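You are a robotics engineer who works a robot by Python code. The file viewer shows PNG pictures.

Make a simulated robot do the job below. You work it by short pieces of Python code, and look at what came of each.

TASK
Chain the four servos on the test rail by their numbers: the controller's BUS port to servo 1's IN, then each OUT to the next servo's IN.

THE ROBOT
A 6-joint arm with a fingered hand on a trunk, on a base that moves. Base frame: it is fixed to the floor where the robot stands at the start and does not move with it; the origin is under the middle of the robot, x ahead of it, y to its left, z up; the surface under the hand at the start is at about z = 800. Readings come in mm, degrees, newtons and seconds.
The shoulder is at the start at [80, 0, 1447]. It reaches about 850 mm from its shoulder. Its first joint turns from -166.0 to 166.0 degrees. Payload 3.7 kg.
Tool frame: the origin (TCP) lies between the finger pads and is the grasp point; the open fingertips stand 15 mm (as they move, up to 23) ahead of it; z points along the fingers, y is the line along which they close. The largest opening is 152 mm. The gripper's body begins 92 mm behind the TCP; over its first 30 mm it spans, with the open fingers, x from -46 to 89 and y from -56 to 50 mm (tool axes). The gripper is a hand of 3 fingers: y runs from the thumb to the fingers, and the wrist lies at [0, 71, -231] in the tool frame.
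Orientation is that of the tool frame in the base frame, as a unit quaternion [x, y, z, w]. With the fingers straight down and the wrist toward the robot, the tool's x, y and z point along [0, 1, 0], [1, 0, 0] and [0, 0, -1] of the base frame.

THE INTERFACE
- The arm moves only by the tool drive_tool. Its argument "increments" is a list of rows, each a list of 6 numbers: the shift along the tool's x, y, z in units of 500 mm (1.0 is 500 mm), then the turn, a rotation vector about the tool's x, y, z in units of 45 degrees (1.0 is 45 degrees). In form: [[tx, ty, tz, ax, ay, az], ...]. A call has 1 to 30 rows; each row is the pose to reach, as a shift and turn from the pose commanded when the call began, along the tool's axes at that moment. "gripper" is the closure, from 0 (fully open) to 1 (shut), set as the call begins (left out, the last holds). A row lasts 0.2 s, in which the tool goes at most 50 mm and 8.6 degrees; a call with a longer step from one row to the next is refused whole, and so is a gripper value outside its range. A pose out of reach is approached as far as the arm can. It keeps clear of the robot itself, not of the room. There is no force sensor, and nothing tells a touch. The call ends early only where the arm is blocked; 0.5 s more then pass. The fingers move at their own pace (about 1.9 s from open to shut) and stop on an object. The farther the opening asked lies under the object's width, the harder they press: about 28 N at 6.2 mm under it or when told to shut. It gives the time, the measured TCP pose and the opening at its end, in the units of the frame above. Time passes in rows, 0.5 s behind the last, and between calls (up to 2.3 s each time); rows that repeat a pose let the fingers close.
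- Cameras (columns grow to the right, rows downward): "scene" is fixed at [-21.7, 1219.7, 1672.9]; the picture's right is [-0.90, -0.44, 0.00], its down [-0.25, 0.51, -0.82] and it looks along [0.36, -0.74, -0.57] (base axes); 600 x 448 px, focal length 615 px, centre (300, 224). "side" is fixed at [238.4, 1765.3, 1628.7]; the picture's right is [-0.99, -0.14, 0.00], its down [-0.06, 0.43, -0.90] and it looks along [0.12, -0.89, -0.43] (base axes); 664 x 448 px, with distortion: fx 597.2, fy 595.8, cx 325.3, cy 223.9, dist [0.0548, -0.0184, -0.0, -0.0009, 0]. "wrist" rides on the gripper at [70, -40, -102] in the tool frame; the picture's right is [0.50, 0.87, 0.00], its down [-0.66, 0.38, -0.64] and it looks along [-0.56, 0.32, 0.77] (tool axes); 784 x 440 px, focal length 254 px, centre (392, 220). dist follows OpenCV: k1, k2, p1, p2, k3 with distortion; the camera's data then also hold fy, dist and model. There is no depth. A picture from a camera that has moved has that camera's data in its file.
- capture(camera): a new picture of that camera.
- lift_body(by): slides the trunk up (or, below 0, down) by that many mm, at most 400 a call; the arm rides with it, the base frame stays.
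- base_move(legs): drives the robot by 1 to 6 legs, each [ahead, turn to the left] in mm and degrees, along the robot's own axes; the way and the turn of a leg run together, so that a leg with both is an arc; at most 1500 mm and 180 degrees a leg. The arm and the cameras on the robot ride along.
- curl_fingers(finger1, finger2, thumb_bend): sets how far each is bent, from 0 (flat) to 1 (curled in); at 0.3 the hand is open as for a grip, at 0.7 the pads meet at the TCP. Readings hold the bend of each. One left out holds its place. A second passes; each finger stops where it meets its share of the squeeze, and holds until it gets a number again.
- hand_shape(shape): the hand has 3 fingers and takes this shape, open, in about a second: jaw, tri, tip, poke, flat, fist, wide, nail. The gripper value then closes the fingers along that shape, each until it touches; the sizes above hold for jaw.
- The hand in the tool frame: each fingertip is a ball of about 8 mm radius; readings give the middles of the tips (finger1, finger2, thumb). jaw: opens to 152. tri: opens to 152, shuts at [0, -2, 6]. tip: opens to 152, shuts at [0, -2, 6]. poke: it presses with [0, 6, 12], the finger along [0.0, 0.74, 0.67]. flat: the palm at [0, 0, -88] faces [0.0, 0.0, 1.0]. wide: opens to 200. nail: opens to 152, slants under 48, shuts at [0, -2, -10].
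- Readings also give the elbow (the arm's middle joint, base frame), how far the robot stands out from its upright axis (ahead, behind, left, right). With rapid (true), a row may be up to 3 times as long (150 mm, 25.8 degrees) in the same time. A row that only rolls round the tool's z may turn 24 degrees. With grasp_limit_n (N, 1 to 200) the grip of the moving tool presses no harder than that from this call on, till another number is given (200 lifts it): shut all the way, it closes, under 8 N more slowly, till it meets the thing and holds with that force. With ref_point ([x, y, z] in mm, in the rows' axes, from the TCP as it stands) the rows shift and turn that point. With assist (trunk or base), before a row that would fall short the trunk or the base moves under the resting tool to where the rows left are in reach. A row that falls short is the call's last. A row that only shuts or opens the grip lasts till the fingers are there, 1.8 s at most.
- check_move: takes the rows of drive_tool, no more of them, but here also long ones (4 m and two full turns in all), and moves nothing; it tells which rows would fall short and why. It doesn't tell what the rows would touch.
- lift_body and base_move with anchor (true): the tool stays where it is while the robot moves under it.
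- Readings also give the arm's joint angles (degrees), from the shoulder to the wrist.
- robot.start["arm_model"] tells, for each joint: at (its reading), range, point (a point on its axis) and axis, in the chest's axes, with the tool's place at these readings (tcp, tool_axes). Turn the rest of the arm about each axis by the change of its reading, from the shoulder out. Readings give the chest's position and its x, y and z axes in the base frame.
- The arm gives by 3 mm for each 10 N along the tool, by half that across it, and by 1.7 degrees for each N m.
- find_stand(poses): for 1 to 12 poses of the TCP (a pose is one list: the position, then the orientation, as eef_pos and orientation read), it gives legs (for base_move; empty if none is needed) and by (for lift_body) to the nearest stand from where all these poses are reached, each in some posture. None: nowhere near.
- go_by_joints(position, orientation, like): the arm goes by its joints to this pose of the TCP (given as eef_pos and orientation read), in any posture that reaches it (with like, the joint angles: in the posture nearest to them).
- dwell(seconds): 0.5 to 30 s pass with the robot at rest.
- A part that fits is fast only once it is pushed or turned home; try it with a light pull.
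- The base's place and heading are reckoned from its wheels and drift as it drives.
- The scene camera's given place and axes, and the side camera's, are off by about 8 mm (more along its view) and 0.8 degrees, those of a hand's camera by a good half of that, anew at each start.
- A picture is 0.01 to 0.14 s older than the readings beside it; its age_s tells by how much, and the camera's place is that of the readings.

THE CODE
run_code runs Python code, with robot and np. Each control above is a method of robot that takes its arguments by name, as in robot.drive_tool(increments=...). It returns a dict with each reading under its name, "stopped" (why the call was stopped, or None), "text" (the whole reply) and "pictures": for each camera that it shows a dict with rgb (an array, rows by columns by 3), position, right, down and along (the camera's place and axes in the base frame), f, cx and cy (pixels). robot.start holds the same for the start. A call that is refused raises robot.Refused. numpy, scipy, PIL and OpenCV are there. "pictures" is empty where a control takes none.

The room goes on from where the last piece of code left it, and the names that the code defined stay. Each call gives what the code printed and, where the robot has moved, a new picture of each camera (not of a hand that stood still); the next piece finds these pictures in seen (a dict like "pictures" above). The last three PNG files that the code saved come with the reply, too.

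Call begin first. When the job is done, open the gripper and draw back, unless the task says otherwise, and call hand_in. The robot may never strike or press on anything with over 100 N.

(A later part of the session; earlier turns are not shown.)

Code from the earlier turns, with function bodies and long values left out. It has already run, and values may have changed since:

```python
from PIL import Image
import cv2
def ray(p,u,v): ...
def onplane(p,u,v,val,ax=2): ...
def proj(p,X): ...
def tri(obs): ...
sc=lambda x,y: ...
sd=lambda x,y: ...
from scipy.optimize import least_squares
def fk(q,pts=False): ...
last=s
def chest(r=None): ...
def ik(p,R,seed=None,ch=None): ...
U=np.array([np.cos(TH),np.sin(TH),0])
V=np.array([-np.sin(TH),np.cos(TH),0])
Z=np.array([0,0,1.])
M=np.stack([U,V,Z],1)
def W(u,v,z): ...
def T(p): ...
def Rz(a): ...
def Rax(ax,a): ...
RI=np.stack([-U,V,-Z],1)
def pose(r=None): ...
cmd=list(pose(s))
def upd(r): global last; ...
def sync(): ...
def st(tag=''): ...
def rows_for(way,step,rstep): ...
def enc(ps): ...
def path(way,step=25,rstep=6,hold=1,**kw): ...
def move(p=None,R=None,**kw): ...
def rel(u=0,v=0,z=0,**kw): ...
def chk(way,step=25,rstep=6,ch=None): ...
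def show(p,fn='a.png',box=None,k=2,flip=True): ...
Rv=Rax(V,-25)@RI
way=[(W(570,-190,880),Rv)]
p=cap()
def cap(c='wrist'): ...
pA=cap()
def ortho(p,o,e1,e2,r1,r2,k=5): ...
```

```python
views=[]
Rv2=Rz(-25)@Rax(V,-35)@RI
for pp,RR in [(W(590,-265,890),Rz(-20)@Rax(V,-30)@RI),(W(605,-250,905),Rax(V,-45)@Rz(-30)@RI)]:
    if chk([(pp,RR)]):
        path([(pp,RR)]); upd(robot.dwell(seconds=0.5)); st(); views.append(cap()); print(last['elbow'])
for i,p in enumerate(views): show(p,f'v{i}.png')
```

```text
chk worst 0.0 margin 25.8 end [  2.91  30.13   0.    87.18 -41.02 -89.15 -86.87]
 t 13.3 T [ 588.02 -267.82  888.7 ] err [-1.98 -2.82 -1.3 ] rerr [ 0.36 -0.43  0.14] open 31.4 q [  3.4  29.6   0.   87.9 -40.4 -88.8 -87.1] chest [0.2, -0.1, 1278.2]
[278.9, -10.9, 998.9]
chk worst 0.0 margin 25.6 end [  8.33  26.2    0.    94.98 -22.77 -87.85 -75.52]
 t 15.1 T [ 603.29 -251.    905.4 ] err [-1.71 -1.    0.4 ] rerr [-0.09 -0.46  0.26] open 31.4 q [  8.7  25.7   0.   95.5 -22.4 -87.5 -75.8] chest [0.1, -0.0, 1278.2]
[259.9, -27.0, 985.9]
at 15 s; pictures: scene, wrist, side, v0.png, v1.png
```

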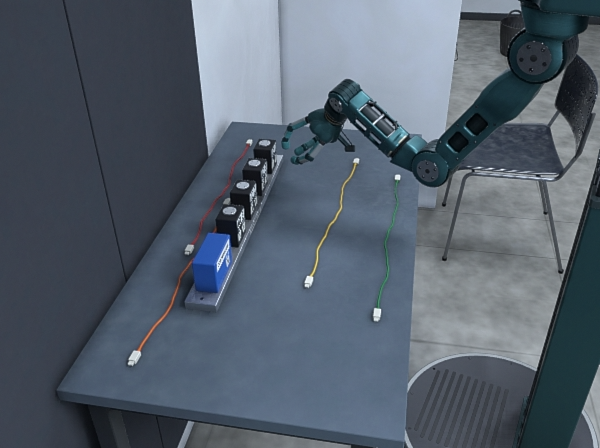

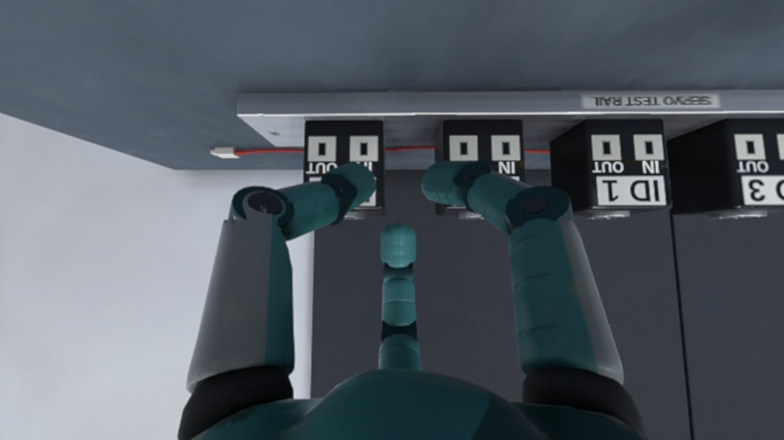

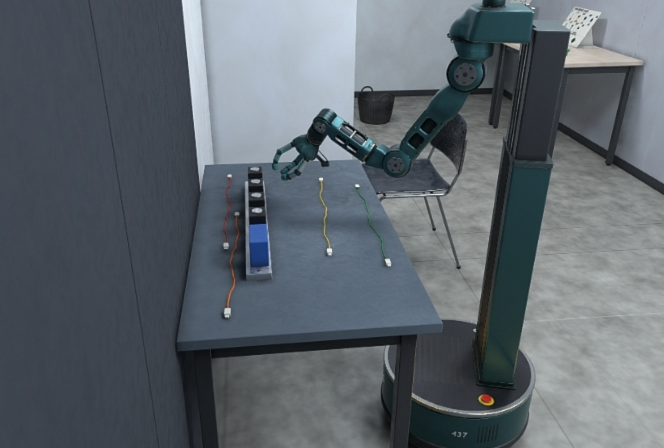

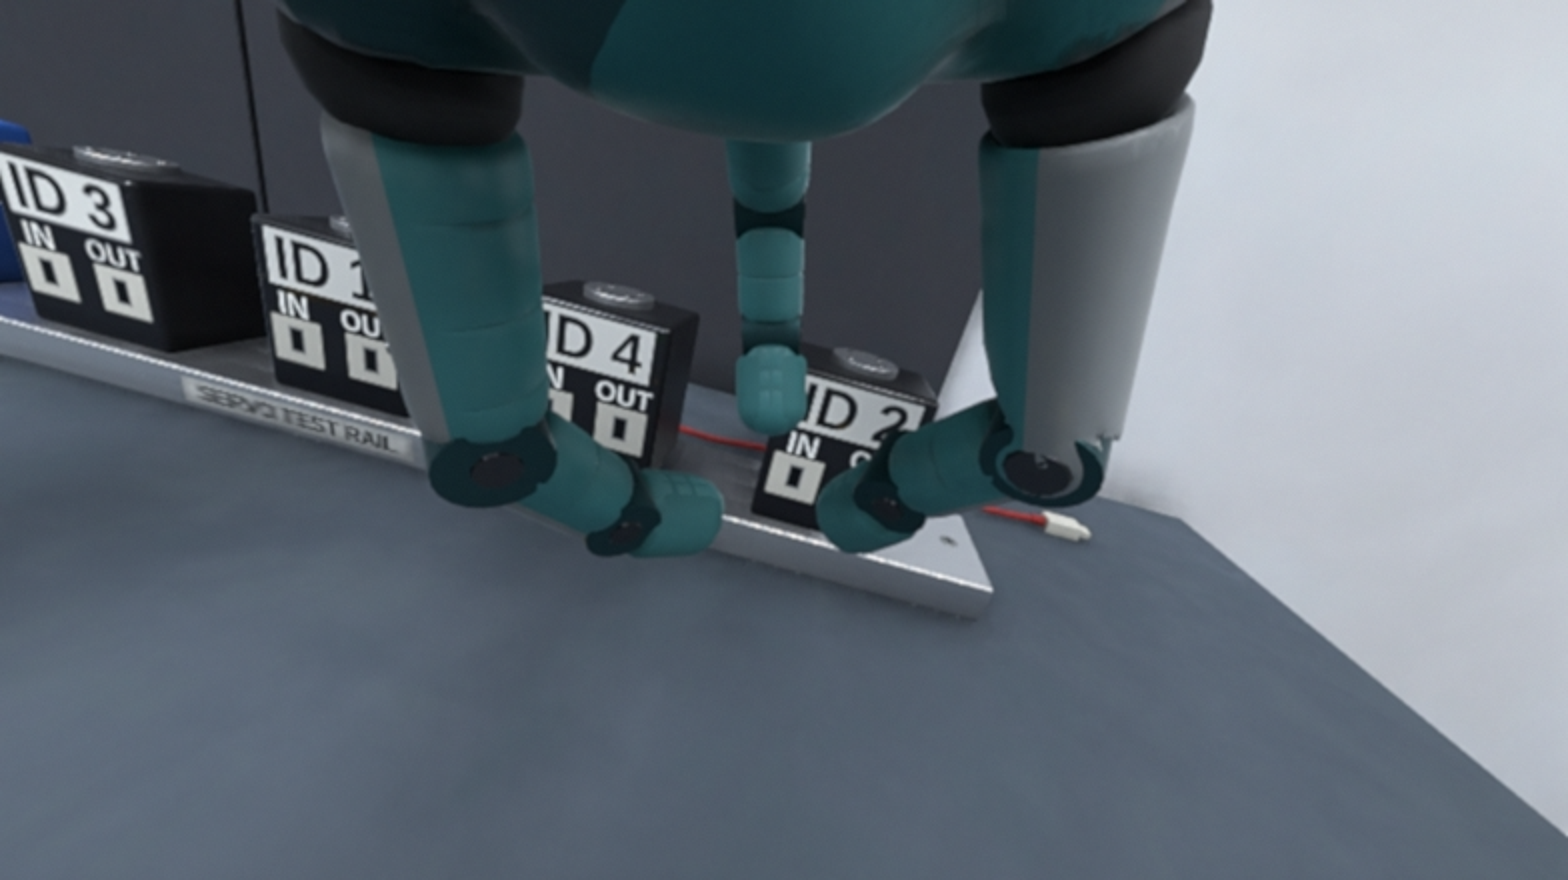

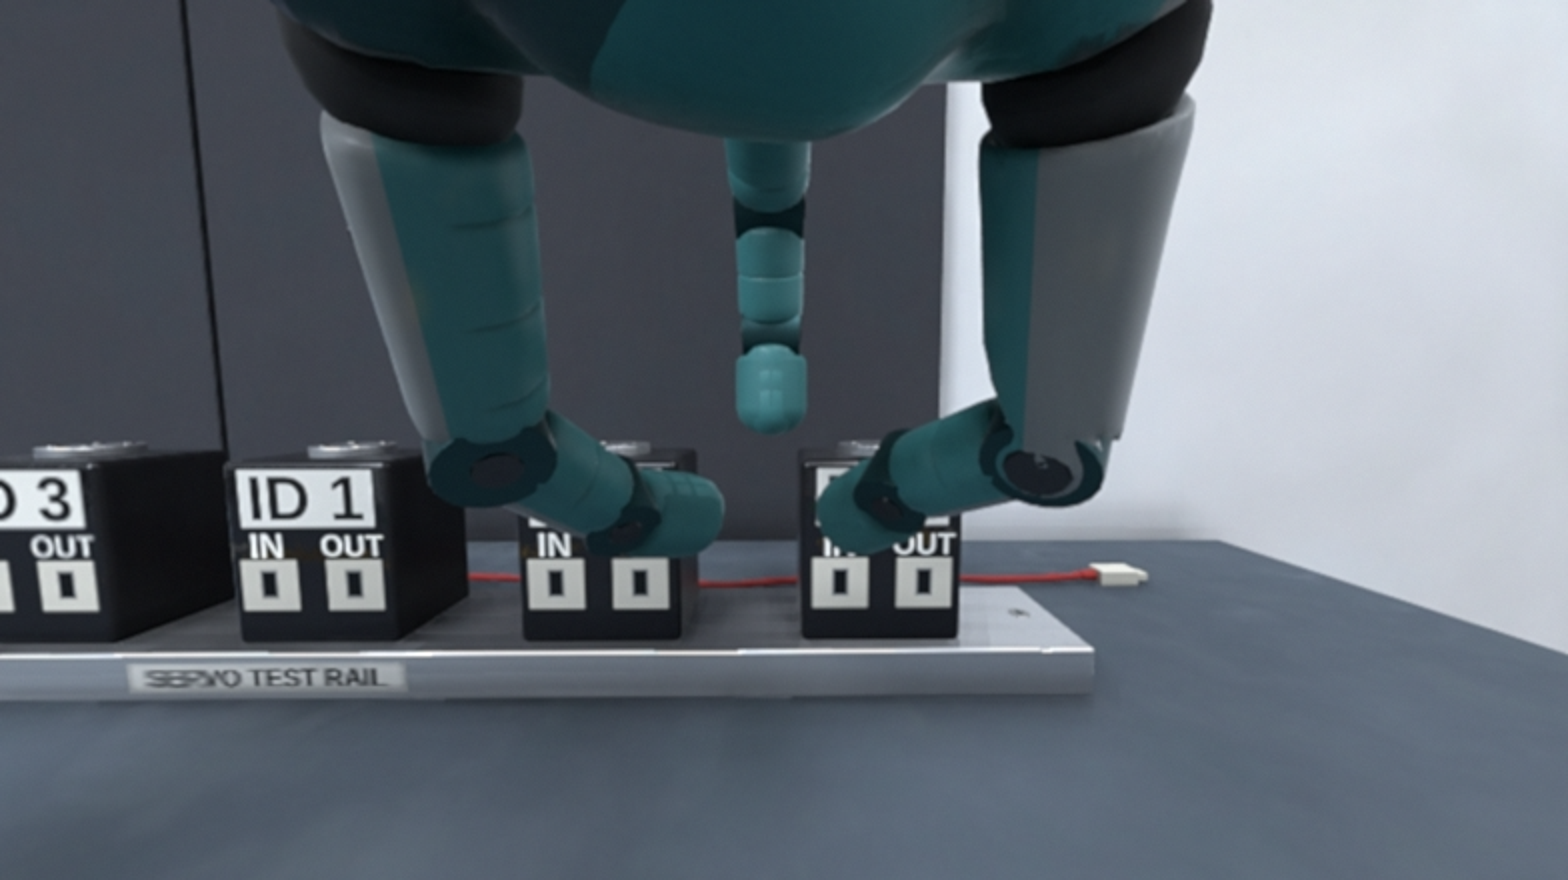

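```python
def unflip(x,y,k=2,box=(0,0,784,440)): return (box[2]-x/k, box[3]-y/k)
def slotc(p,u,v,r=9):
    g=p['rgb'].astype(float).mean(2); k=6
    x0,y0=int(u)-r,int(v)-r
    sub=cv2.resize(g[y0:y0+2*r,x0:x0+2*r],None,fx=k,fy=k,interpolation=cv2.INTER_CUBIC)
    th=(np.percentile(sub,85)+sub[int((v-y0)*k)-6:int((v-y0)*k)+6,int((u-x0)*k)-6:int((u-x0)*k)+6].min())/2
    n,lab,stt,cen=cv2.connectedComponentsWithStats((sub<th).astype(np.uint8))
    d=[np.hypot(*(cen[i]-[(u-x0)*k,(v-y0)*k])) for i in range(1,n)]; i=1+int(np.argmin(d))
    return x0+(cen[i][0]+.5)/k,y0+(cen[i][1]+.5)/k
bx=(40,40,400,300)
ob={'2in':[(pA,*unflip(568,490,4,bx)),(views[0],*unflip(795,476)),(views[1],*unflip(840,582))],
'2out':[(pA,*unflip(756,567,4,bx)),(views[1],*unflip(923,582))],
'4out':[(pA,*unflip(198,330,4,bx)),(views[0],*unflip(620,428)),(views[1],*unflip(641,583))],
'1in':[(pA,477,269),(views[0],*unflip(296,342)),(views[1],*unflip(269,585))],
'1out':[(pA,452,258),(views[0],*unflip(372,361)),(views[1],*unflip(355,585))],
'3out':[(views[0],*unflip(123,293)),(views[1],*unflip(66,586))]}
for n,o in ob.items():
    o2=[(p,*slotc(p,u,v)) for p,u,v in o]
    X,e=tri(o2); print(n,T(X),e)
```

```text
2in [ 670.73 -272.13  843.98] [1.75, 0.84, 1.31]
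2out [ 655.78 -300.27  850.49] [1.17, 1.17]
4out [ 671.75 -191.92  843.  ] [1.75, 0.78, 1.46]
1in [671.82 -41.96 841.99] [1.68, 0.7, 1.49]
1out [671.8  -76.43 842.25] [1.72, 0.74, 1.51]
3out [655.72  15.44 849.09] [0.03, 0.03]
at 15 s; pictures: none, as the robot has not moved
```

```python
way=[(W(540,-280,900),Rax(V,-20)@RI),(W(470,-400,850),RI)]
if chk(way): path(way,gripper=0.6)
upd(robot.dwell(seconds=0.5)); st(); print(last['elbow'])
pY=cap(); show(pY)
```

```text
chk worst 0.0 margin 25.3 end [  23.18   38.45    0.     69.6   -30.68  -81.94 -130.99]
 t 18.9 T [ 468.31 -400.45  849.5 ] err [-1.69 -0.45 -0.5 ] rerr [ 0.08 -0.24  0.17] open 61.2 q [  23.3   38.2    0.    70.   -30.4  -81.9 -131.3] chest [0.1, -0.0, 1278.2]
[299.7, -94.4, 1029.7]
at 19 s; pictures: scene, wrist, side, a.png
```

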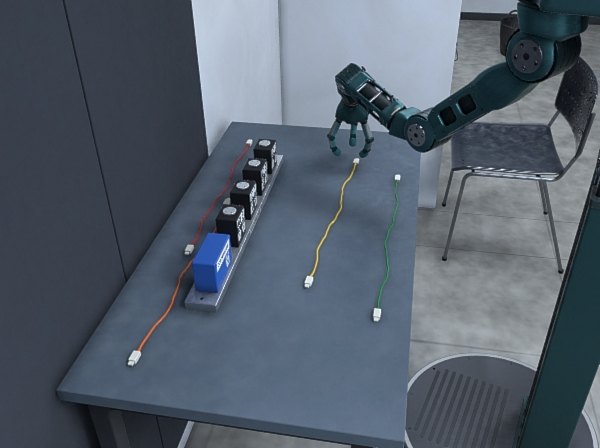

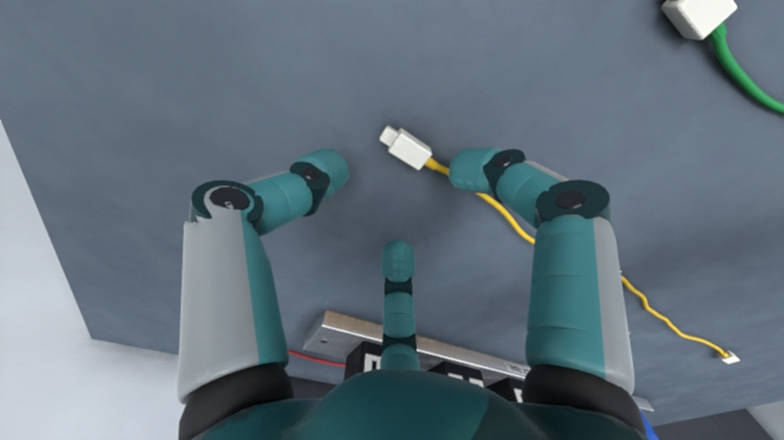

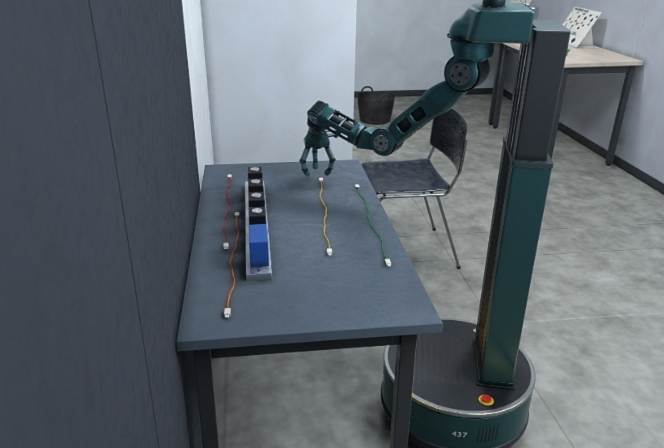

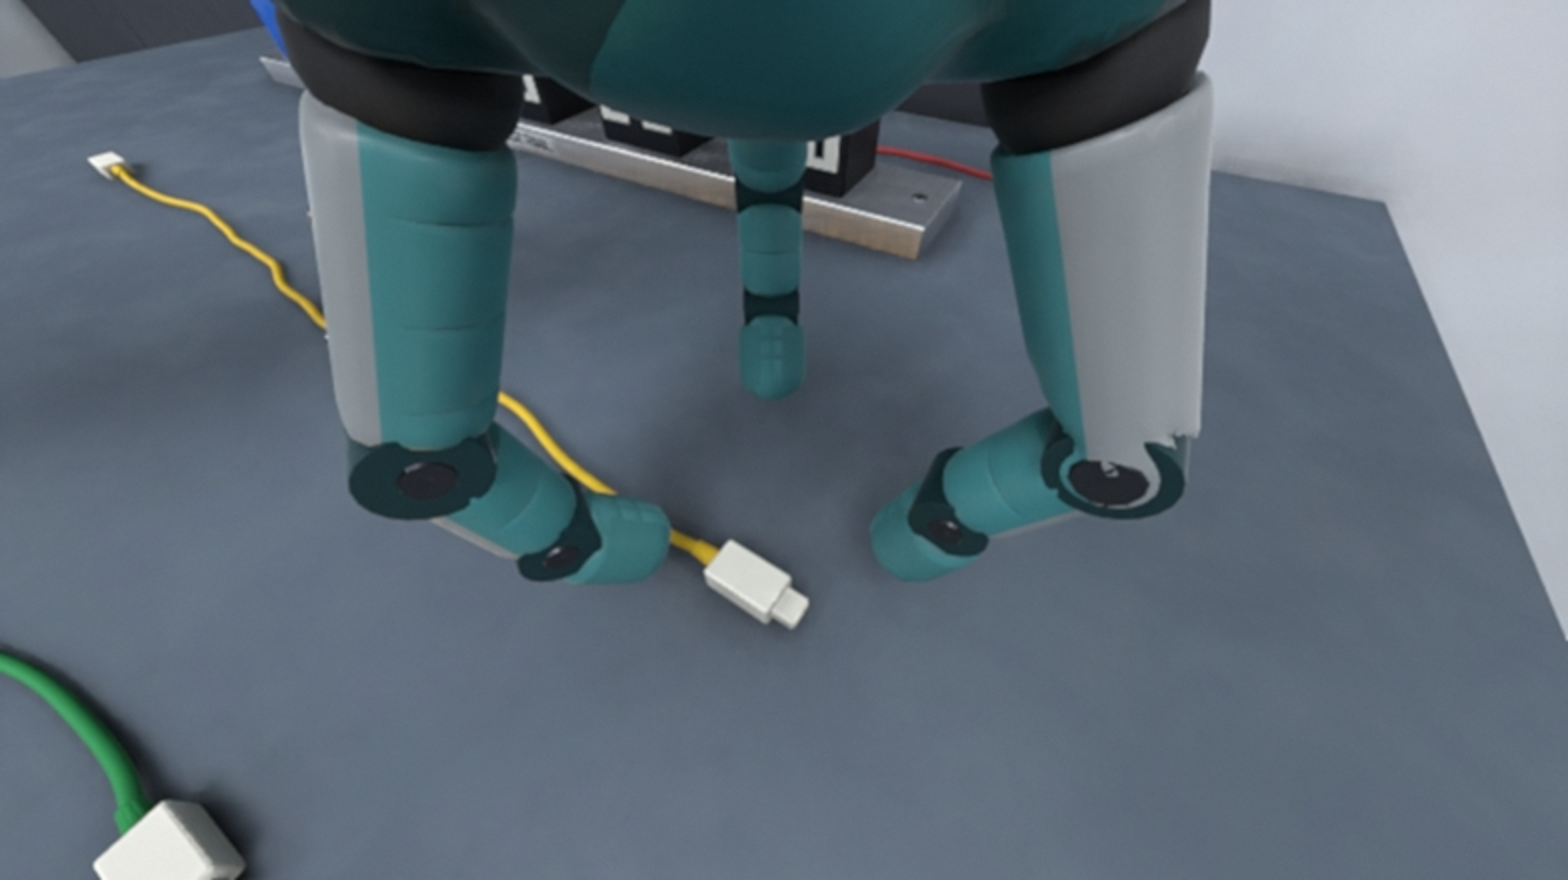

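```python
X0=onplane(pY,380+25,148,808); print(T(X0))
pv=[pY]
def cam_pose(target,yaw,elev,dist,updeg=12):
    # tool pose so that camera looks at target with heading yaw (deg from U) and elevation; target appears updeg above centre
    a=np.array([-0.5567,0.3221,0.7657]);r=np.array([0.4998,0.8661,0]);a/=np.linalg.norm(a);r-=a*(a@r);r/=np.linalg.norm(r);d=np.cross(a,r)
    h=Rz(yaw)@U; l=Rz(yaw)@V
    look=h*np.cos(np.radians(elev))-Z*np.sin(np.radians(elev))
    e2=elev-updeg
    A=h*np.cos(np.radians(e2))-Z*np.sin(np.radians(e2))
    R=np.stack([l,np.cross(A,l),A],1)@np.stack([r,d,a],0)
    c=np.array(target)-look*dist
    return c-R@np.array([70,-40,-102.]),R
for yw,el,ds,up in [(60,45,165,20),(0,40,165,22)]:
    pp,RR=cam_pose(X0,yw,el,ds,up); print(T(pp))
    if chk([(pp,RR)]):
        path([(pp,RR)]); upd(robot.dwell(seconds=0.5)); st(); print(last['elbow']); pv.append(cap())
ims=[]
for p in pv:
    u,v=proj(p,X0)[0]; ims.append(np.array(Image.fromarray(p['rgb']).crop((int(u)-45,int(v)-40,int(u)+45,int(v)+40)).resize((540,480),Image.BICUBIC).rotate(180)))
Image.fromarray(np.hstack(ims)).save('a.png')
```

```text
[ 450.56 -401.05  808.  ]
[ 450.67 -401.73  866.24]
chk worst 0.0 margin 6.3 end [  39.76   38.6     0.     71.41   15.45  -79.72 -165.69]
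 t 21.1 T [ 449.44 -402.12  866.7 ] err [-1.24 -0.39  0.46] rerr [-0.19  0.04  0.16] open 61.2 q [  39.8   38.3    0.    71.9   15.5  -79.8 -165.9] chest [0.1, -0.3, 1278.2]
[263.0, -151.2, 1031.8]
[ 446.56 -401.49  870.22]
chk worst 0.0 margin 11.9 end [  34.04   25.42    0.     94.34  -15.39  -88.07 -103.07]
 t 24.4 T [ 445.11 -402.83  869.1 ] err [-1.45 -1.34 -1.12] rerr [-0.25 -0.34 -0.13] open 61.2 q [  34.3   25.2    0.    94.4  -15.2  -87.7 -103.1] chest [0.1, -0.1, 1278.2]
[226.9, -99.8, 982.9]
at 24 s; pictures: scene, wrist, side, a.png
```

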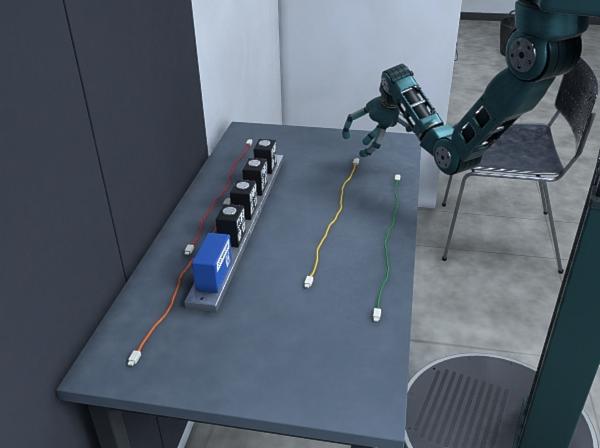

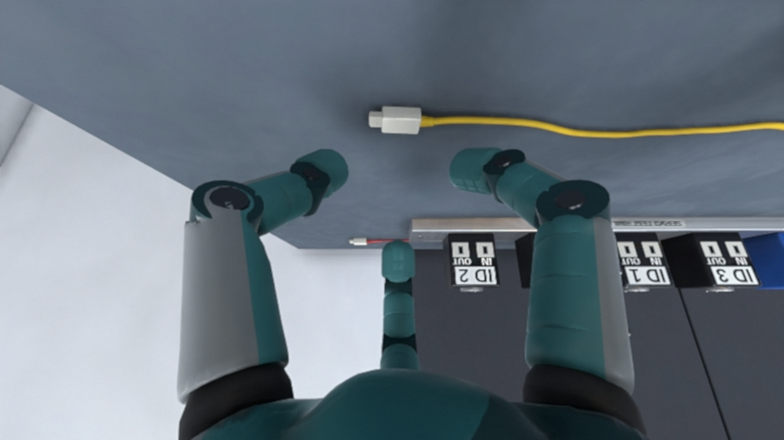

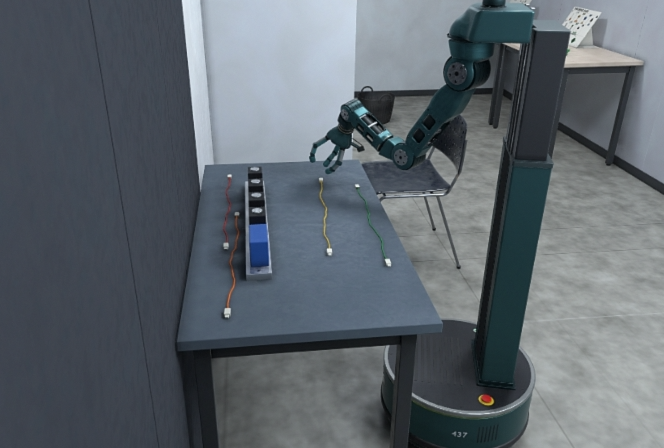

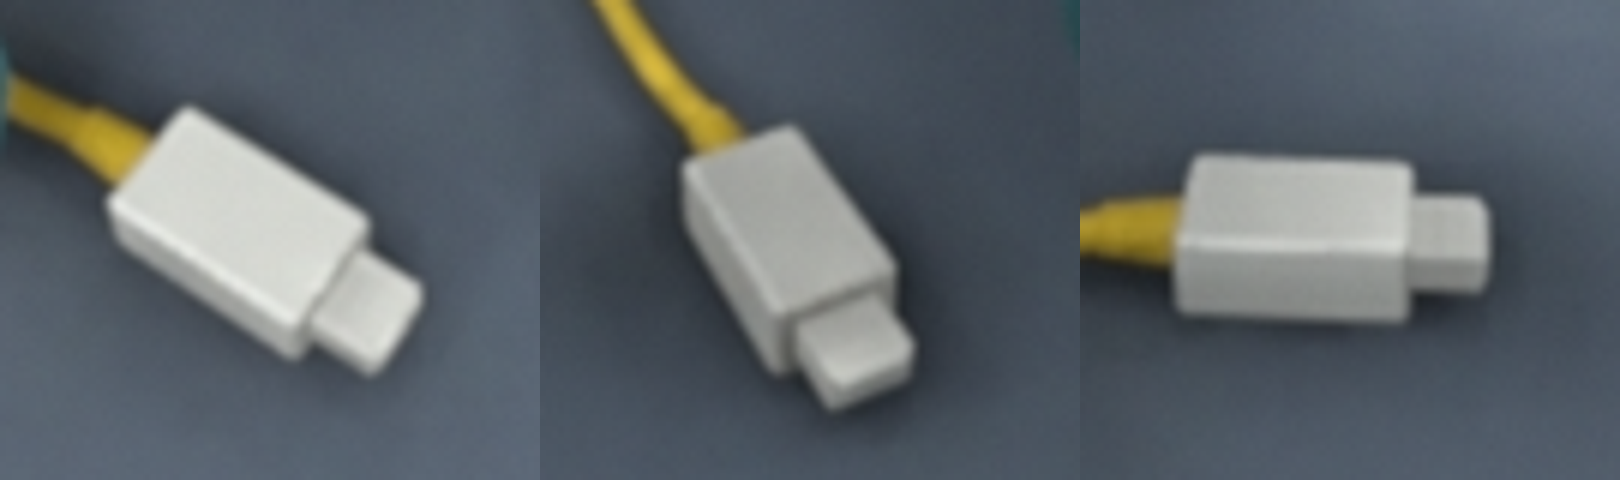

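```python
pp=W(500,-250,900); RR=Rz(-30)@RI
if chk([(pp,RR)]): path([(pp,RR)])
ims=[]
for b in [(0.3,0.0,0.3),(0.5,0.15,0.5),(0.6,0.5,0.6),(0.45,0.7,0.45),(0.45,0.85,0.45),(0.45,1.0,0.45),(0.62,1.0,0.62)]:
    upd(robot.curl_fingers(finger1=b[0],finger2=b[1],thumb_bend=b[2])); upd(robot.dwell(seconds=0.8))
    print(b,last['bend'],last['fingertips'],last['opening'])
    p=cap(); q=cap('scene'); u,v=proj(q,pose()[0])[0]
    ims.append(np.hstack([p['rgb'][::-1,::-1][:,142:642],np.array(Image.fromarray(q['rgb']).crop((int(u)-55,int(v)-85,int(u)+55,int(v)+25)).resize((440,440),Image.BICUBIC))]))
ims.append(ims[0]*0)
Image.fromarray(np.vstack([np.hstack(ims[i:i+2]) for i in range(0,8,2)])).save('a.png')
```

```text
chk worst 11.7 margin 0.0 end [   5.18   38.46    0.     79.37  -45.49 -115.   -102.84]
(0.3, 0.0, 0.3) [0.3, 0.01, 0.16] [[72.5, 41.9, 6.3], [-99.1, 57.0, -11.9], [-0.1, -84.3, 6.3]] 131.1
(0.5, 0.15, 0.5) [0.5, 0.15, 0.4] [[39.8, 22.7, 6.0], [-89.9, 51.1, -3.6], [-0.6, -50.9, 8.6]] 69.4
(0.6, 0.5, 0.6) [0.6, 0.5, 0.61] [[23.8, 13.7, 5.6], [-39.9, 23.1, 5.9], [-0.5, -27.0, 6.8]] 31.7
(0.45, 0.7, 0.45) [0.45, 0.7, 0.45] [[48.5, 27.6, 6.6], [-7.0, 3.6, 5.7], [-0.6, -55.3, 5.8]] 81.1
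(0.45, 0.85, 0.45) [0.45, 0.85, 0.4] [[48.5, 27.6, 6.6], [12.3, -6.2, -18.3], [-0.4, -53.1, 5.1]] 78.7
(0.45, 1.0, 0.45) [0.45, 1.0, 0.4] [[48.5, 27.6, 6.6], [18.1, -10.9, -47.4], [-0.2, -42.9, -1.4]] 70.8
(0.62, 1.0, 0.62) [0.62, 1.0, 0.63] [[20.5, 11.9, 5.5], [18.1, -10.9, -47.4], [-0.5, -17.4, -0.4]] 20.3
at 39 s; pictures: scene, wrist, side, a.png
```

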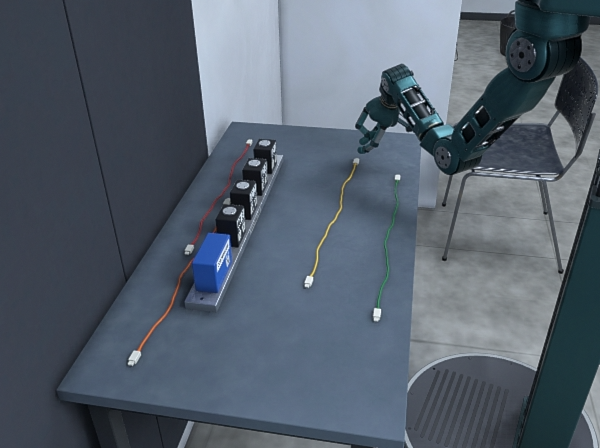

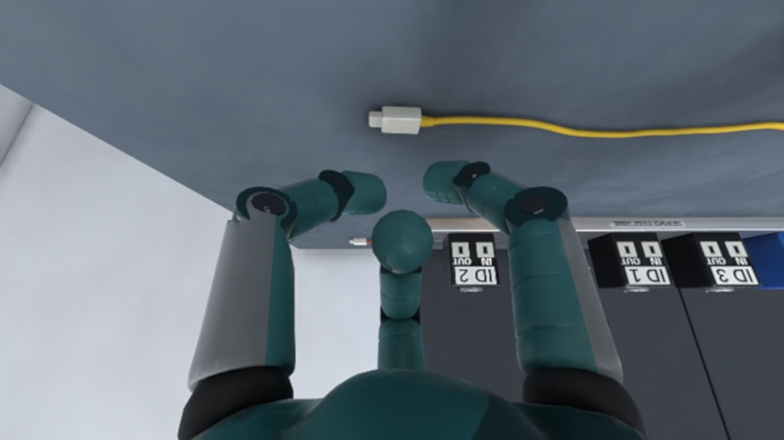

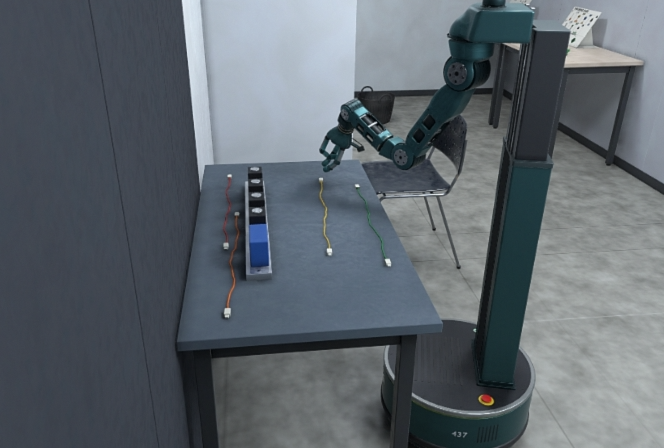

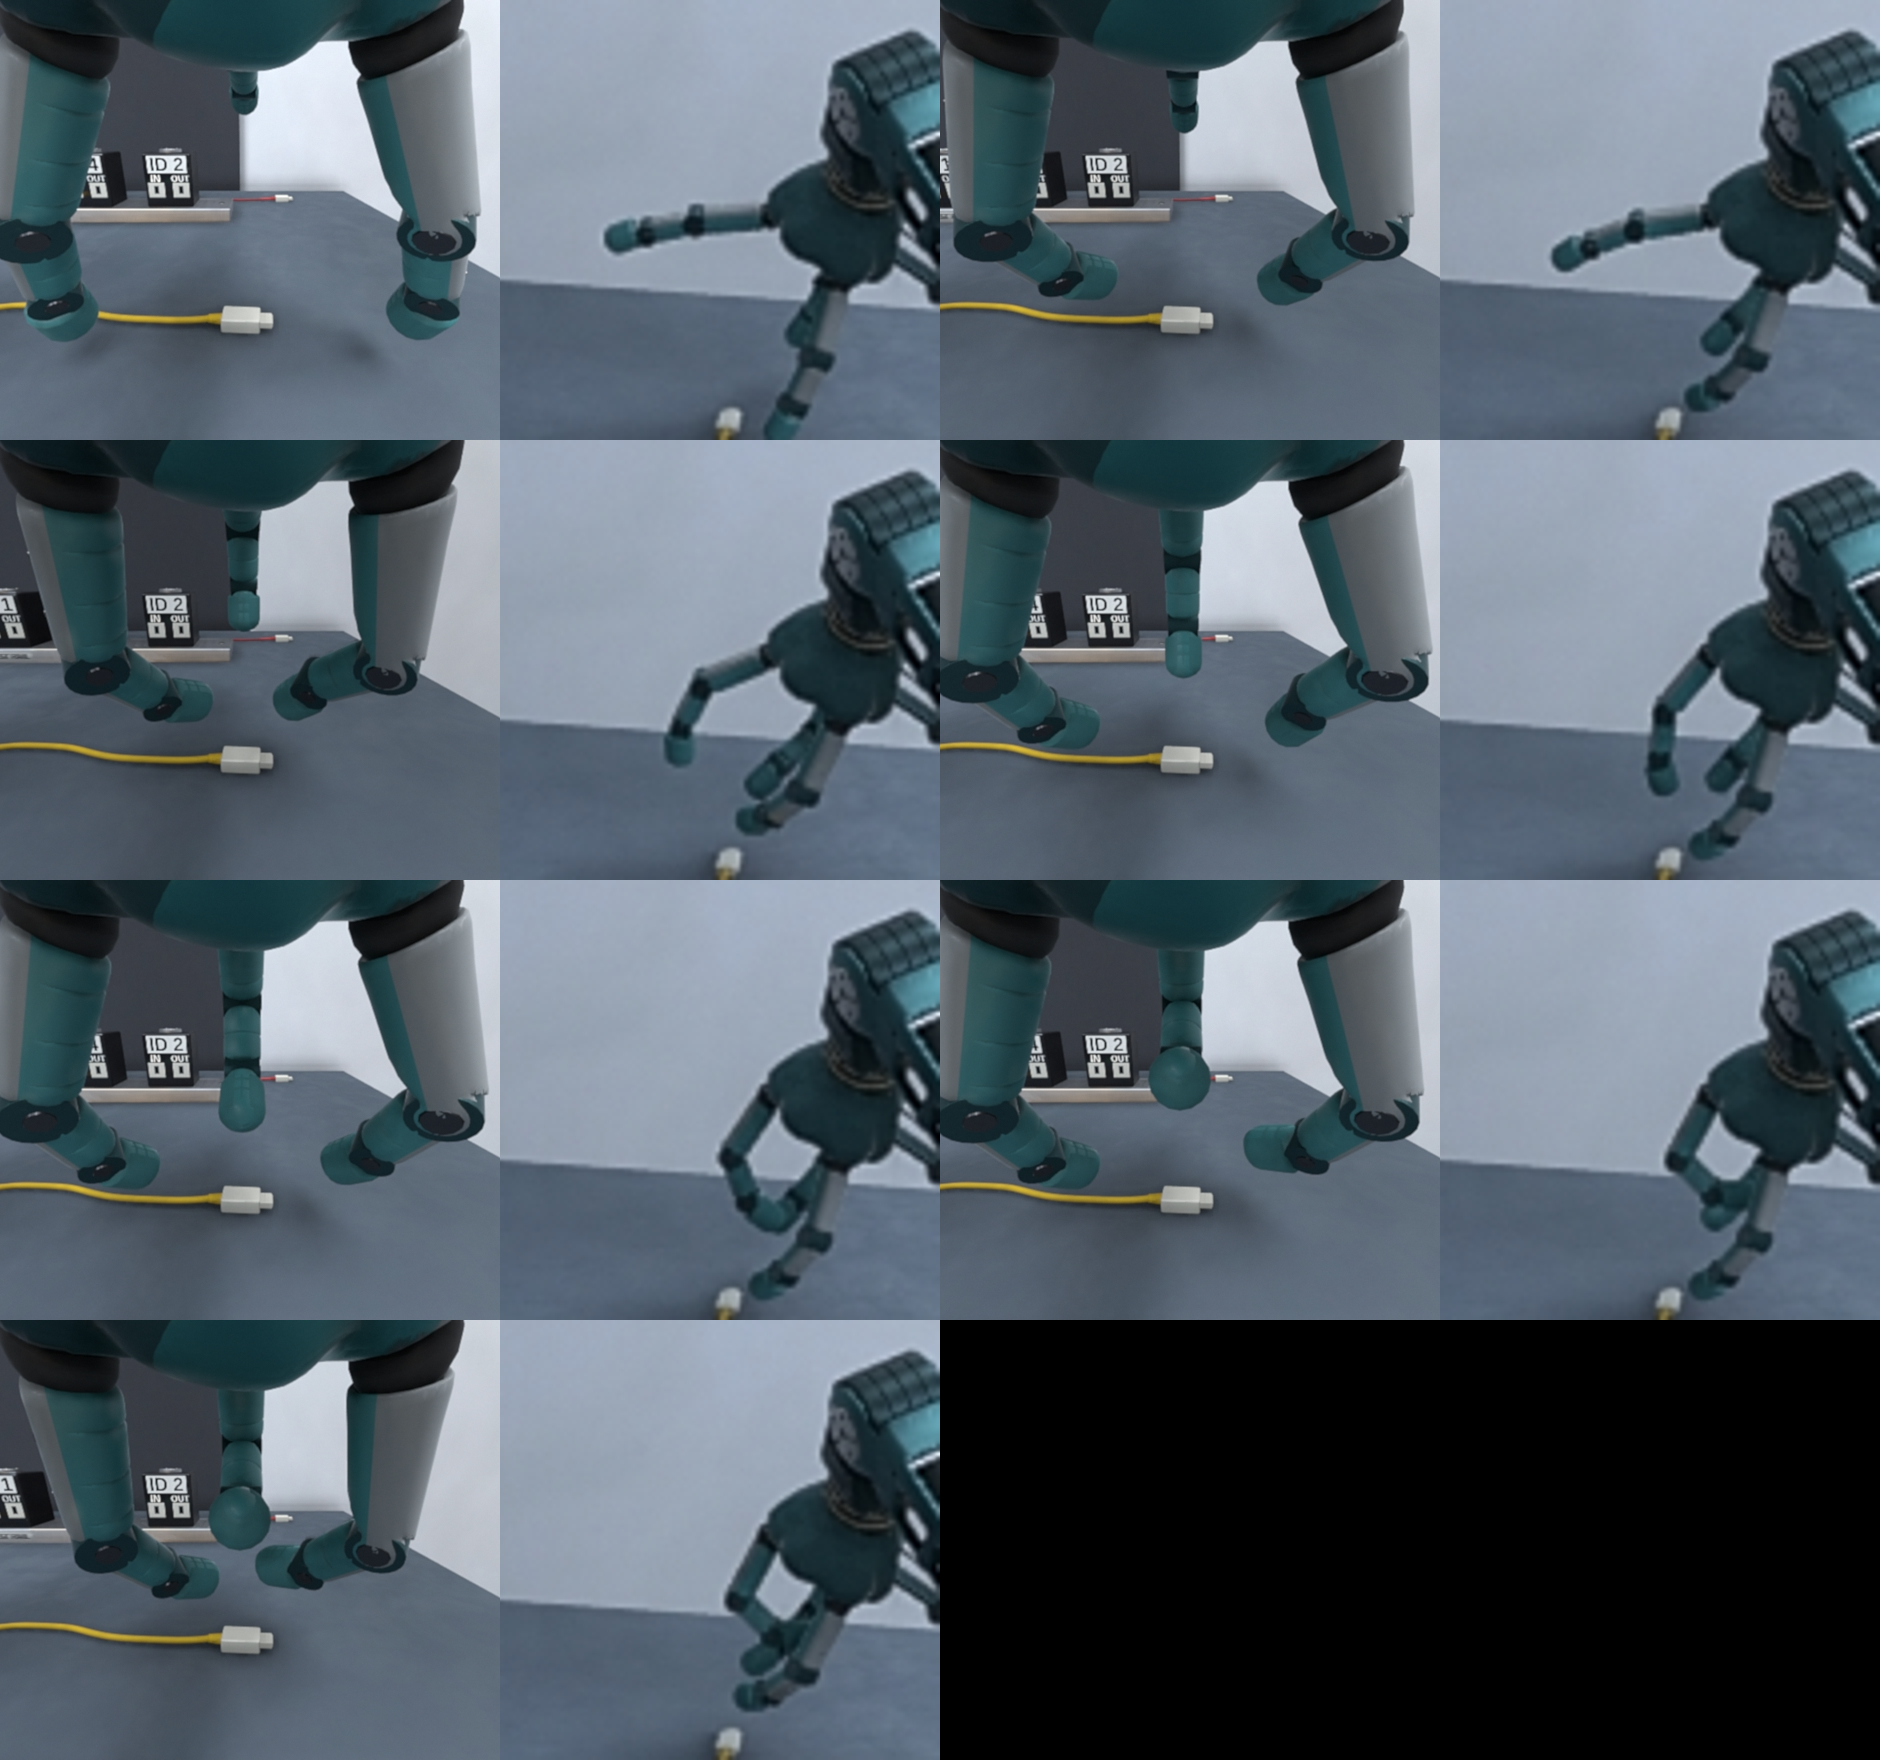

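```python
def RP(pitch,yaw=0): return Rz(yaw)@Rax(V,-pitch)@Rz(-30)@RI
def go(way,**kw):
    if not chk(way): raise RuntimeError('unreachable')
    if not path(way,**kw): raise RuntimeError('short')
for h in [1280,1380]:
 for u,v,z,pit,yw in [(650,-305,845,45,0),(650,-50,845,45,0),(650,200,845,45,0),(450,-305,810,45,0),(450,0,810,45,0),(450,200,810,45,0),(350,0,810,45,0),(350,-200,810,45,0),(450,-200,810,0,0),(450,-200,810,0,90),(450,140,810,0,90),(450,140,810,45,90),(450,-400,810,0,-90),(450,-400,810,45,-90),(450,-400,810,20,-90)]:
    q,e=ik(W(u,v,z),RP(pit,yw),seed=[0,30,0,80,-20,-70,-90],ch=(np.array([0,0,h]),np.eye(3)))
    print(h,(u,v,z,pit,yw),q,round(e,1),(T(fk(q,True)[2])+[0,0,h]).round())
pF=cap(); show(pF,box=(180,100,620,300),k=4,flip=False)
```

```text
1280 (650, -305, 845, 45, 0) [ 12.17  35.08   0.    65.17 -22.43 -67.14 -70.72] 0.0 [ 277. -123. 1021.]
1280 (650, -50, 845, 45, 0) [-19.19  25.02   0.    82.95 -35.33 -88.72 -47.33] 0.0 [253.  -8. 986.]
1280 (650, 200, 845, 45, 0) [-47.95  42.05   0.    51.88 -39.85 -95.25 -16.52] 0.0 [ 291.  118. 1050.]
1280 (450, -305, 810, 45, 0) [ 28.55   5.14   0.   104.44 -11.36 -71.45 -89.82] 0.0 [125. -66. 943.]
1280 (450, 0, 810, 45, 0) [-34.22  -7.25   0.   118.23 -39.67 -99.74 -37.9 ] 0.0 [ 69. -23. 937.]
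1280 (450, 200, 810, 45, 0) [ -65.07   11.58    0.     95.23  -41.81 -115.    -11.97] 4.1 [143.  58. 953.]
1280 (350, 0, 810, 45, 0) [ -46.27  -23.24    0.    130.77  -41.31 -104.54  -26.77] 0.0 [-10. -74. 953.]
1280 (350, -200, 810, 45, 0) [ 26.25 -19.31   0.   128.22 -12.89 -71.24 -87.42] 0.0 [ 17.  32. 946.]
1280 (450, -200, 810, 0, 0) [   1.15   23.38    0.     87.35  -43.31 -114.53  -93.53] 0.0 [238. -67. 981.]
1280 (450, -200, 810, 0, 90) [   8.45   10.08    0.    107.34   -6.13  -77.59 -172.  ] 9.5 [164. -58. 950.]
1280 (450, 140, 810, 0, 90) [ -47.15   14.12    0.    101.82  -34.72  -93.74 -127.17] 0.0 [177.  42. 958.]
1280 (450, 140, 810, 45, 90) [ -19.13    3.26    0.    106.76   16.55  -73.77 -131.45] 0.0 [132. -17. 941.]
1280 (450, -400, 810, 0, -90) [  28.72   62.08    0.     13.51   -9.38 -108.99  -14.05] 25.2 [ 307. -240. 1151.]
1280 (450, -400, 810, 45, -90) [  14.08   37.24    0.     53.5   -35.5  -110.11    8.03] 0.0 [ 282. -135. 1030.]
1280 (450, -400, 810, 20, -90) [  22.56   51.78    0.     33.2   -19.53 -113.05   -4.58] 0.0 [ 307. -197. 1097.]
1380 (650, -305, 845, 45, 0) [ 12.17  40.7    0.    32.01 -31.42 -42.43 -55.56] 0.0 [ 299. -134. 1144.]
1380 (650, -50, 845, 45, 0) [-19.19  25.25   0.    60.73 -37.7  -70.97 -34.09] 0.0 [ 254.   -8. 1086.]
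1380 (650, 200, 845, 45, 0) [-47.36  49.89   0.    13.51 -41.96 -69.37   2.79] 12.8 [ 317.  131. 1187.]
1380 (450, -305, 810, 45, 0) [ 28.55   4.82   0.    83.01 -14.07 -50.21 -84.36] 0.0 [ 123.  -64. 1043.]
1380 (450, 0, 810, 45, 0) [-34.22  -7.95   0.    97.05 -39.36 -82.78 -24.03] 0.0 [  65.  -25. 1037.]
1380 (450, 200, 810, 45, 0) [-65.2   12.65   0.    72.58 -37.29 -99.31   2.51] 0.0 [ 147.   63. 1055.]
1380 (350, 0, 810, 45, 0) [-46.27 -22.94   0.   108.76 -39.75 -87.95 -12.62] 0.0 [  -9.  -73. 1052.]
1380 (350, -200, 810, 45, 0) [ 26.25 -19.41   0.   106.46 -16.   -50.05 -81.2 ] 0.0 [  17.   32. 1046.]
1380 (450, -200, 810, 0, 0) [  1.15  22.59   0.    66.79 -39.11 -98.38 -78.91] 0.0 [ 234.  -66. 1078.]
1380 (450, -200, 810, 0, 90) [   9.13    7.46    0.     88.87   -5.58  -56.57 -172.  ] 3.7 [ 149.  -53. 1046.]
1380 (450, 140, 810, 0, 90) [ -47.15   11.82    0.     83.08  -35.77  -76.49 -115.03] 0.0 [ 165.   35. 1053.]
1380 (450, 140, 810, 45, 90) [ -19.13    2.82    0.     85.46   20.01  -53.08 -139.03] 0.0 [ 129.  -17. 1041.]
1380 (450, -400, 810, 0, -90) [ 28.81  53.26   0.    13.51  -8.89 -94.31 -12.18] 54.6 [ 290. -225. 1204.]
1380 (450, -400, 810, 45, -90) [ 14.62  46.15   0.    13.51 -33.11 -81.32  24.52] 13.7 [ 312. -154. 1169.]
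1380 (450, -400, 810, 20, -90) [ 22.95  51.27   0.    13.51 -17.9  -88.42   1.57] 26.2 [ 304. -198. 1194.]
at 39 s; pictures: a.png
```

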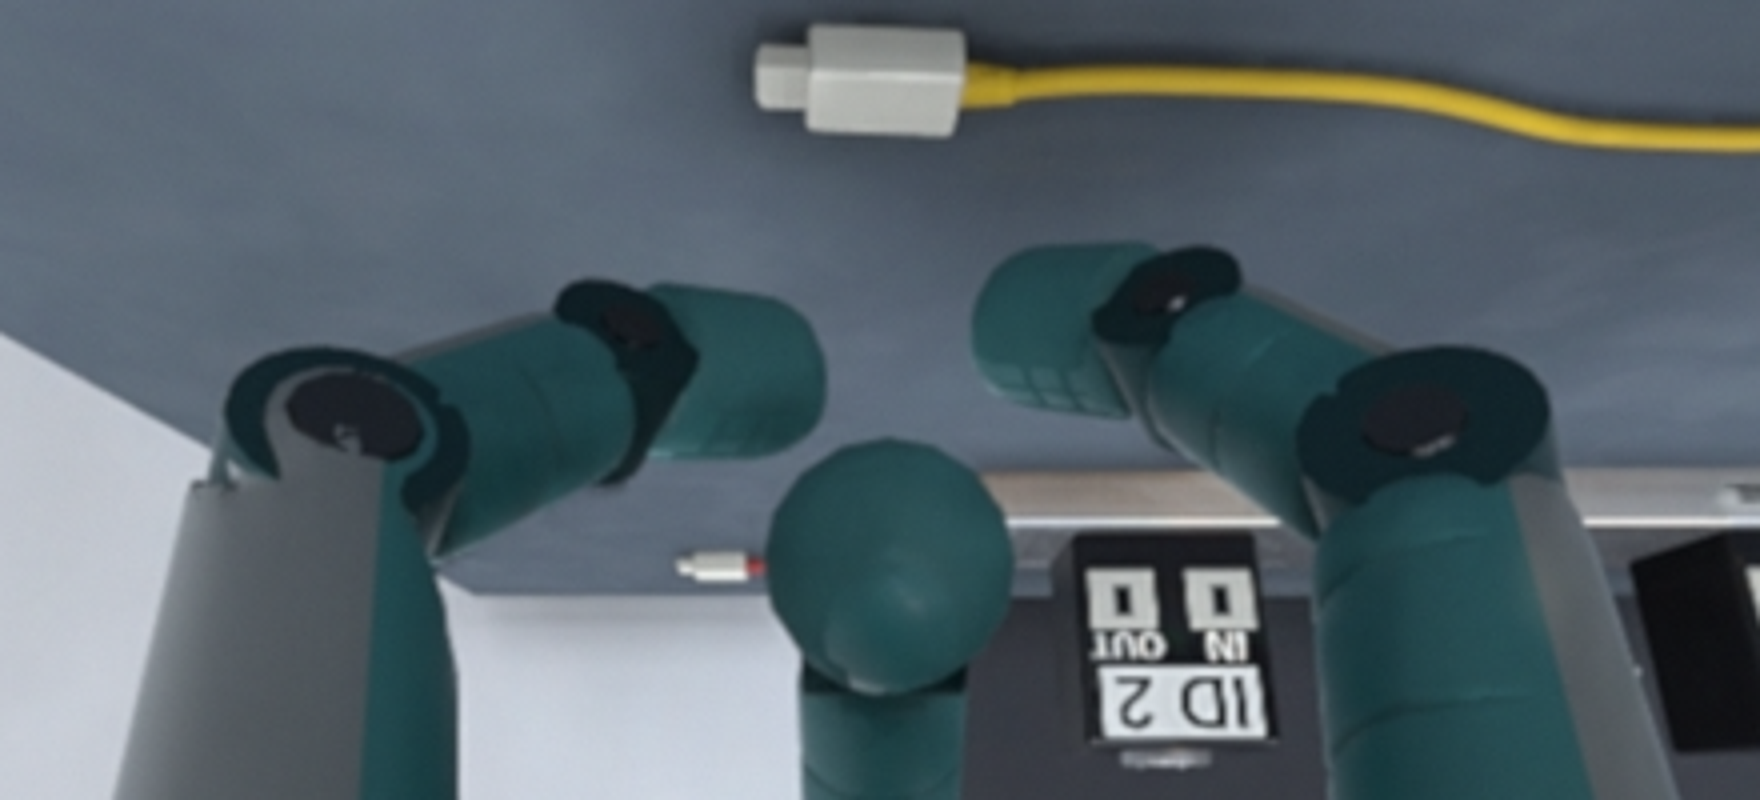

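```python
def toolcam(p):
    pp,R=p['pose']; q=dict(p); q['position']=R.T@(p['position']-pp)
    for k in ('right','down','along'): q[k]=R.T@p[k]
    return q
tc=toolcam(pF); print(tc['position'],tc['right'],tc['down'],tc['along'])
def fplane(u,v,ang,off):
    e=np.array([np.cos(np.radians(ang)),np.sin(np.radians(ang)),0]); n=np.cross([0,0,1],e)
    o,d=ray(tc,u,v)
    if o@n<0: n=-n
    X=o+d*(off-o@n)/(d@n); return np.array([X@e,X[2]])
for off in (7,9,11):
    print(off,'f1 PIP',fplane(533.75,204.5,30,off),'DIP',fplane(472,174.3,30,off),'th PIP',fplane(180+353/4,100+415/4,-90,off),'DIP',fplane(180+630/4,100+325/4,-90,off))
print(proj(tc,last['fingertips']))
print('MCP',fplane(585,385,30,0),fplane(245,385,-90,0))
```

```text
[  70.03  -39.32 -101.79] [ 0.5   0.87 -0.  ] [-0.66  0.38 -0.64] [-0.55  0.32  0.77]
7 f1 PIP [ 55.7  -39.09] DIP [43.47 -9.99] th PIP [ 49.48 -34.26] DIP [30.3  -4.45]
9 f1 PIP [ 55.22 -41.11] DIP [ 43.39 -12.95] th PIP [ 49.16 -36.4 ] DIP [30.59 -7.53]
11 f1 PIP [ 54.75 -43.13] DIP [ 43.31 -15.91] th PIP [ 48.84 -38.54] DIP [ 30.87 -10.62]
[[430.51 187.01]
 [386.88 253.37]
 [357.7  199.84]]
MCP [ 45.53 -84.26] [ 35.41 -82.46]
at 39 s; pictures: none, as the robot has not moved
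```

```python
def radial(ang,r,z): return np.array([r*np.cos(np.radians(ang)),r*np.sin(np.radians(ang)),z])
def hand_spheres(tips=None):
    tips=np.array(last['fingertips'] if tips is None else tips,float); S=[]
    for t,ang,(r0,z0),L in zip(tips,(30,150,-90),((42,-85),(42,-85),(35,-83)),((46,30.5,26),(46,30.5,26),(49,34,16))):
        e=radial(ang,1,0); r,z=t@e,t[2]
        def ch(x):
            a1=x[0];a2=a1-x[1];a3=a2-0.55*x[1]; P=[np.array([r0,z0],float)]
            for l,a in zip(L,(a1,a2,a3)): P.append(P[-1]+l*np.array([np.sin(a),np.cos(a)]))
            return P
        x=least_squares(lambda x:ch(x)[-1]-[r,z],[0.4,0.6],bounds=([-1,0],[1.5,2])).x
        P=ch(x);P[-1]=np.array([r,z]);rad=(14,12,9.5,8)
        for i in range(3):
            for f in (0,.33,.66): a=P[i]*(1-f)+P[i+1]*f; S.append([*radial(ang,*a),rad[i]*(1-f)+rad[i+1]*f])
        S.append([*t,8])
    S+=[[0,0,-120,50],[0,25,-175,45],[0,71,-231,48],[72,-41,-112,22],[45,-26,-125,20]]
    return np.array(S)
ZT=800.
BOX={'rail':((645,725),(-365,300),(790,823))}
for n,v in {'s3':52,'s1':-59,'s4':-175,'s2':-289}.items(): BOX[n]=((655,725),(v-33,v+33),(800,908))
BOX['ctl']=((655,720),(120,255),(800,908)); BOX['wall']=((860,2000),(-2000,2000),(0,3000))
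def clear(p,R,S,table=True):
    C=(S[:,:3]@R.T+p)@M; best=(999,'')
    if table: best=(float(np.min(C[:,2]-S[:,3]-ZT)),'table')
    for n,b in BOX.items():
        b=np.array(b); d=np.linalg.norm(np.maximum(0,np.maximum(b[:,0]-C,C-b[:,1])),axis=1)-S[:,3]
        best=min(best,(float(d.min()),n))
    return best
def go(way,minc=5,table=True,**kw):
    S=hand_spheres(); c=min(clear(p,R,S,table) for p,R in rows_for(way,10,4))
    c0=clear(*cmd,S,table)
    if c[0]<min(minc,c0[0]-0.3): raise RuntimeError(f'clearance {c}')
    q=np.array(last['joint angles']);worst=0
    for p,R in rows_for(way,25,6):
        q,e=ik(p,R,q);worst=max(worst,e)
    if worst>1: raise RuntimeError(f'unreachable {worst} {q}')
    if not path(way,**kw): raise RuntimeError('short')
def settle(t=0.5): upd(robot.dwell(seconds=t))
def curl(f1=None,f2=None,th=None,w=0.5):
    kw={k:v for k,v in dict(finger1=f1,finger2=f2,thumb_bend=th).items() if v is not None}
    upd(robot.curl_fingers(**kw))
    if w: settle(w)
    print('bend',last['bend'],'tips',last['fingertips'])
curl(0.55,0.5,0.55)
go([(W(520,-250,900),RP(35))])
upd(robot.lift_body(by=30,anchor=True)); sync()
curl(0.55,0.0,0.55,w=1)
cal=[]
tg=W(662,-175,845)
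plan=[(0,25,200,12,0),(25,25,200,12,0),(25,35,210,25,20),(0,40,210,25,-20),(-25,25,200,12,0),(-20,20,210,5,-20),(0,15,190,5,20),(0,30,175,12,0)]
for yw,el,ds,up,ro in plan:
    pp,RR=cam_pose(tg,yw,el,ds,up)
    c=pp+RR@np.array([70,-40,-102.]); Q=Rax(tg-c,ro); pp=c+Q@(pp-c); RR=Q@RR
    try:
        go([(pp,RR)],minc=10); settle(0.6); cal.append(cap()); st()
    except RuntimeError as e: print('skip',yw,el,e)
ims=[p['rgb'][::-1,::-1] for p in cal]
if len(ims)%2: ims.append(ims[0]*0)
Image.fromarray(np.vstack([np.hstack(ims[i:i+2]) for i in range(0,len(ims),2)])).save('a.png')
```

```text
bend [0.55, 0.53, 0.54] tips [[32.1, 19.1, 7.3], [-36.5, 21.1, 4.8], [0.4, -35.9, 4.2]]
bend [0.55, 0.04, 0.54] tips [[32.1, 19.1, 7.3], [-98.3, 56.4, -11.7], [0.4, -37.4, 5.9]]
 t 48.2 T [ 603.24 -174.68  894.  ] err [-3.25  0.75 -2.52] rerr [ 0.2   0.07 -0.18] open 49.4 q [ -2.5  25.5   0.   91.3 -30.1 -94.6 -69.4] chest [-0.2, -0.2, 1304.5]
 t 50.1 T [ 610.46 -198.36  896.3 ] err [-1.42  0.5  -0.22] rerr [ 0.27 -0.09 -0.47] open 49.4 q [  7.5  27.6   0.   88.1 -13.4 -81.9 -97.7] chest [-0.1, -0.2, 1304.5]
 t 51.9 T [ 626.12 -212.18  937.8 ] err [-1.28 -1.19  1.39] rerr [ 0.06 -0.26 -0.26] open 49.4 q [ 11.2  38.    0.   79.8  -5.7 -95.8 -86.9] chest [-0.1, -0.2, 1304.5]
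 t 54.3 T [ 623.17 -159.42  940.5 ] err [-0.59 -1.59  0.15] rerr [ 0.07 -0.49 -0.12] open 49.5 q [ -8.6  27.3   0.   95.  -41.2 -90.4 -82.9] chest [-0.1, -0.2, 1304.5]
 t 56.6 T [ 611.   -151.92  895.5 ] err [-0.51  0.02 -1.02] rerr [-0.07 -0.34 -0.34] open 49.5 q [ -11.5   30.9    0.    82.2  -39.  -109.1  -41.3] chest [-0.1, -0.1, 1304.5]
 t 58.4 T [ 593.79 -146.99  878.9 ] err [-0.43  1.06 -0.27] rerr [ 0.01 -0.58 -0.16] open 49.5 q [ -17.5   27.3    0.    79.2  -55.5 -102.7  -50.6] chest [-0.1, -0.1, 1304.5]
 t 60.8 T [ 605.03 -178.06  867.5 ] err [-0.6  -0.09  0.28] rerr [ 0.12 -0.27 -0.42] open 49.5 q [  5.6  25.7   0.   85.9 -11.1 -94.  -62.9] chest [0.2, -0.1, 1305.3]
 t 62.7 T [ 630.96 -174.03  889.1 ] err [-1.89  1.4   0.44] rerr [ 0.26 -0.24 -0.45] open 49.5 q [ -3.6  33.    0.   79.  -31.2 -94.9 -68.6] chest [0.5, -0.2, 1305.5]
at 63 s; pictures: scene, wrist, side, a.png
```

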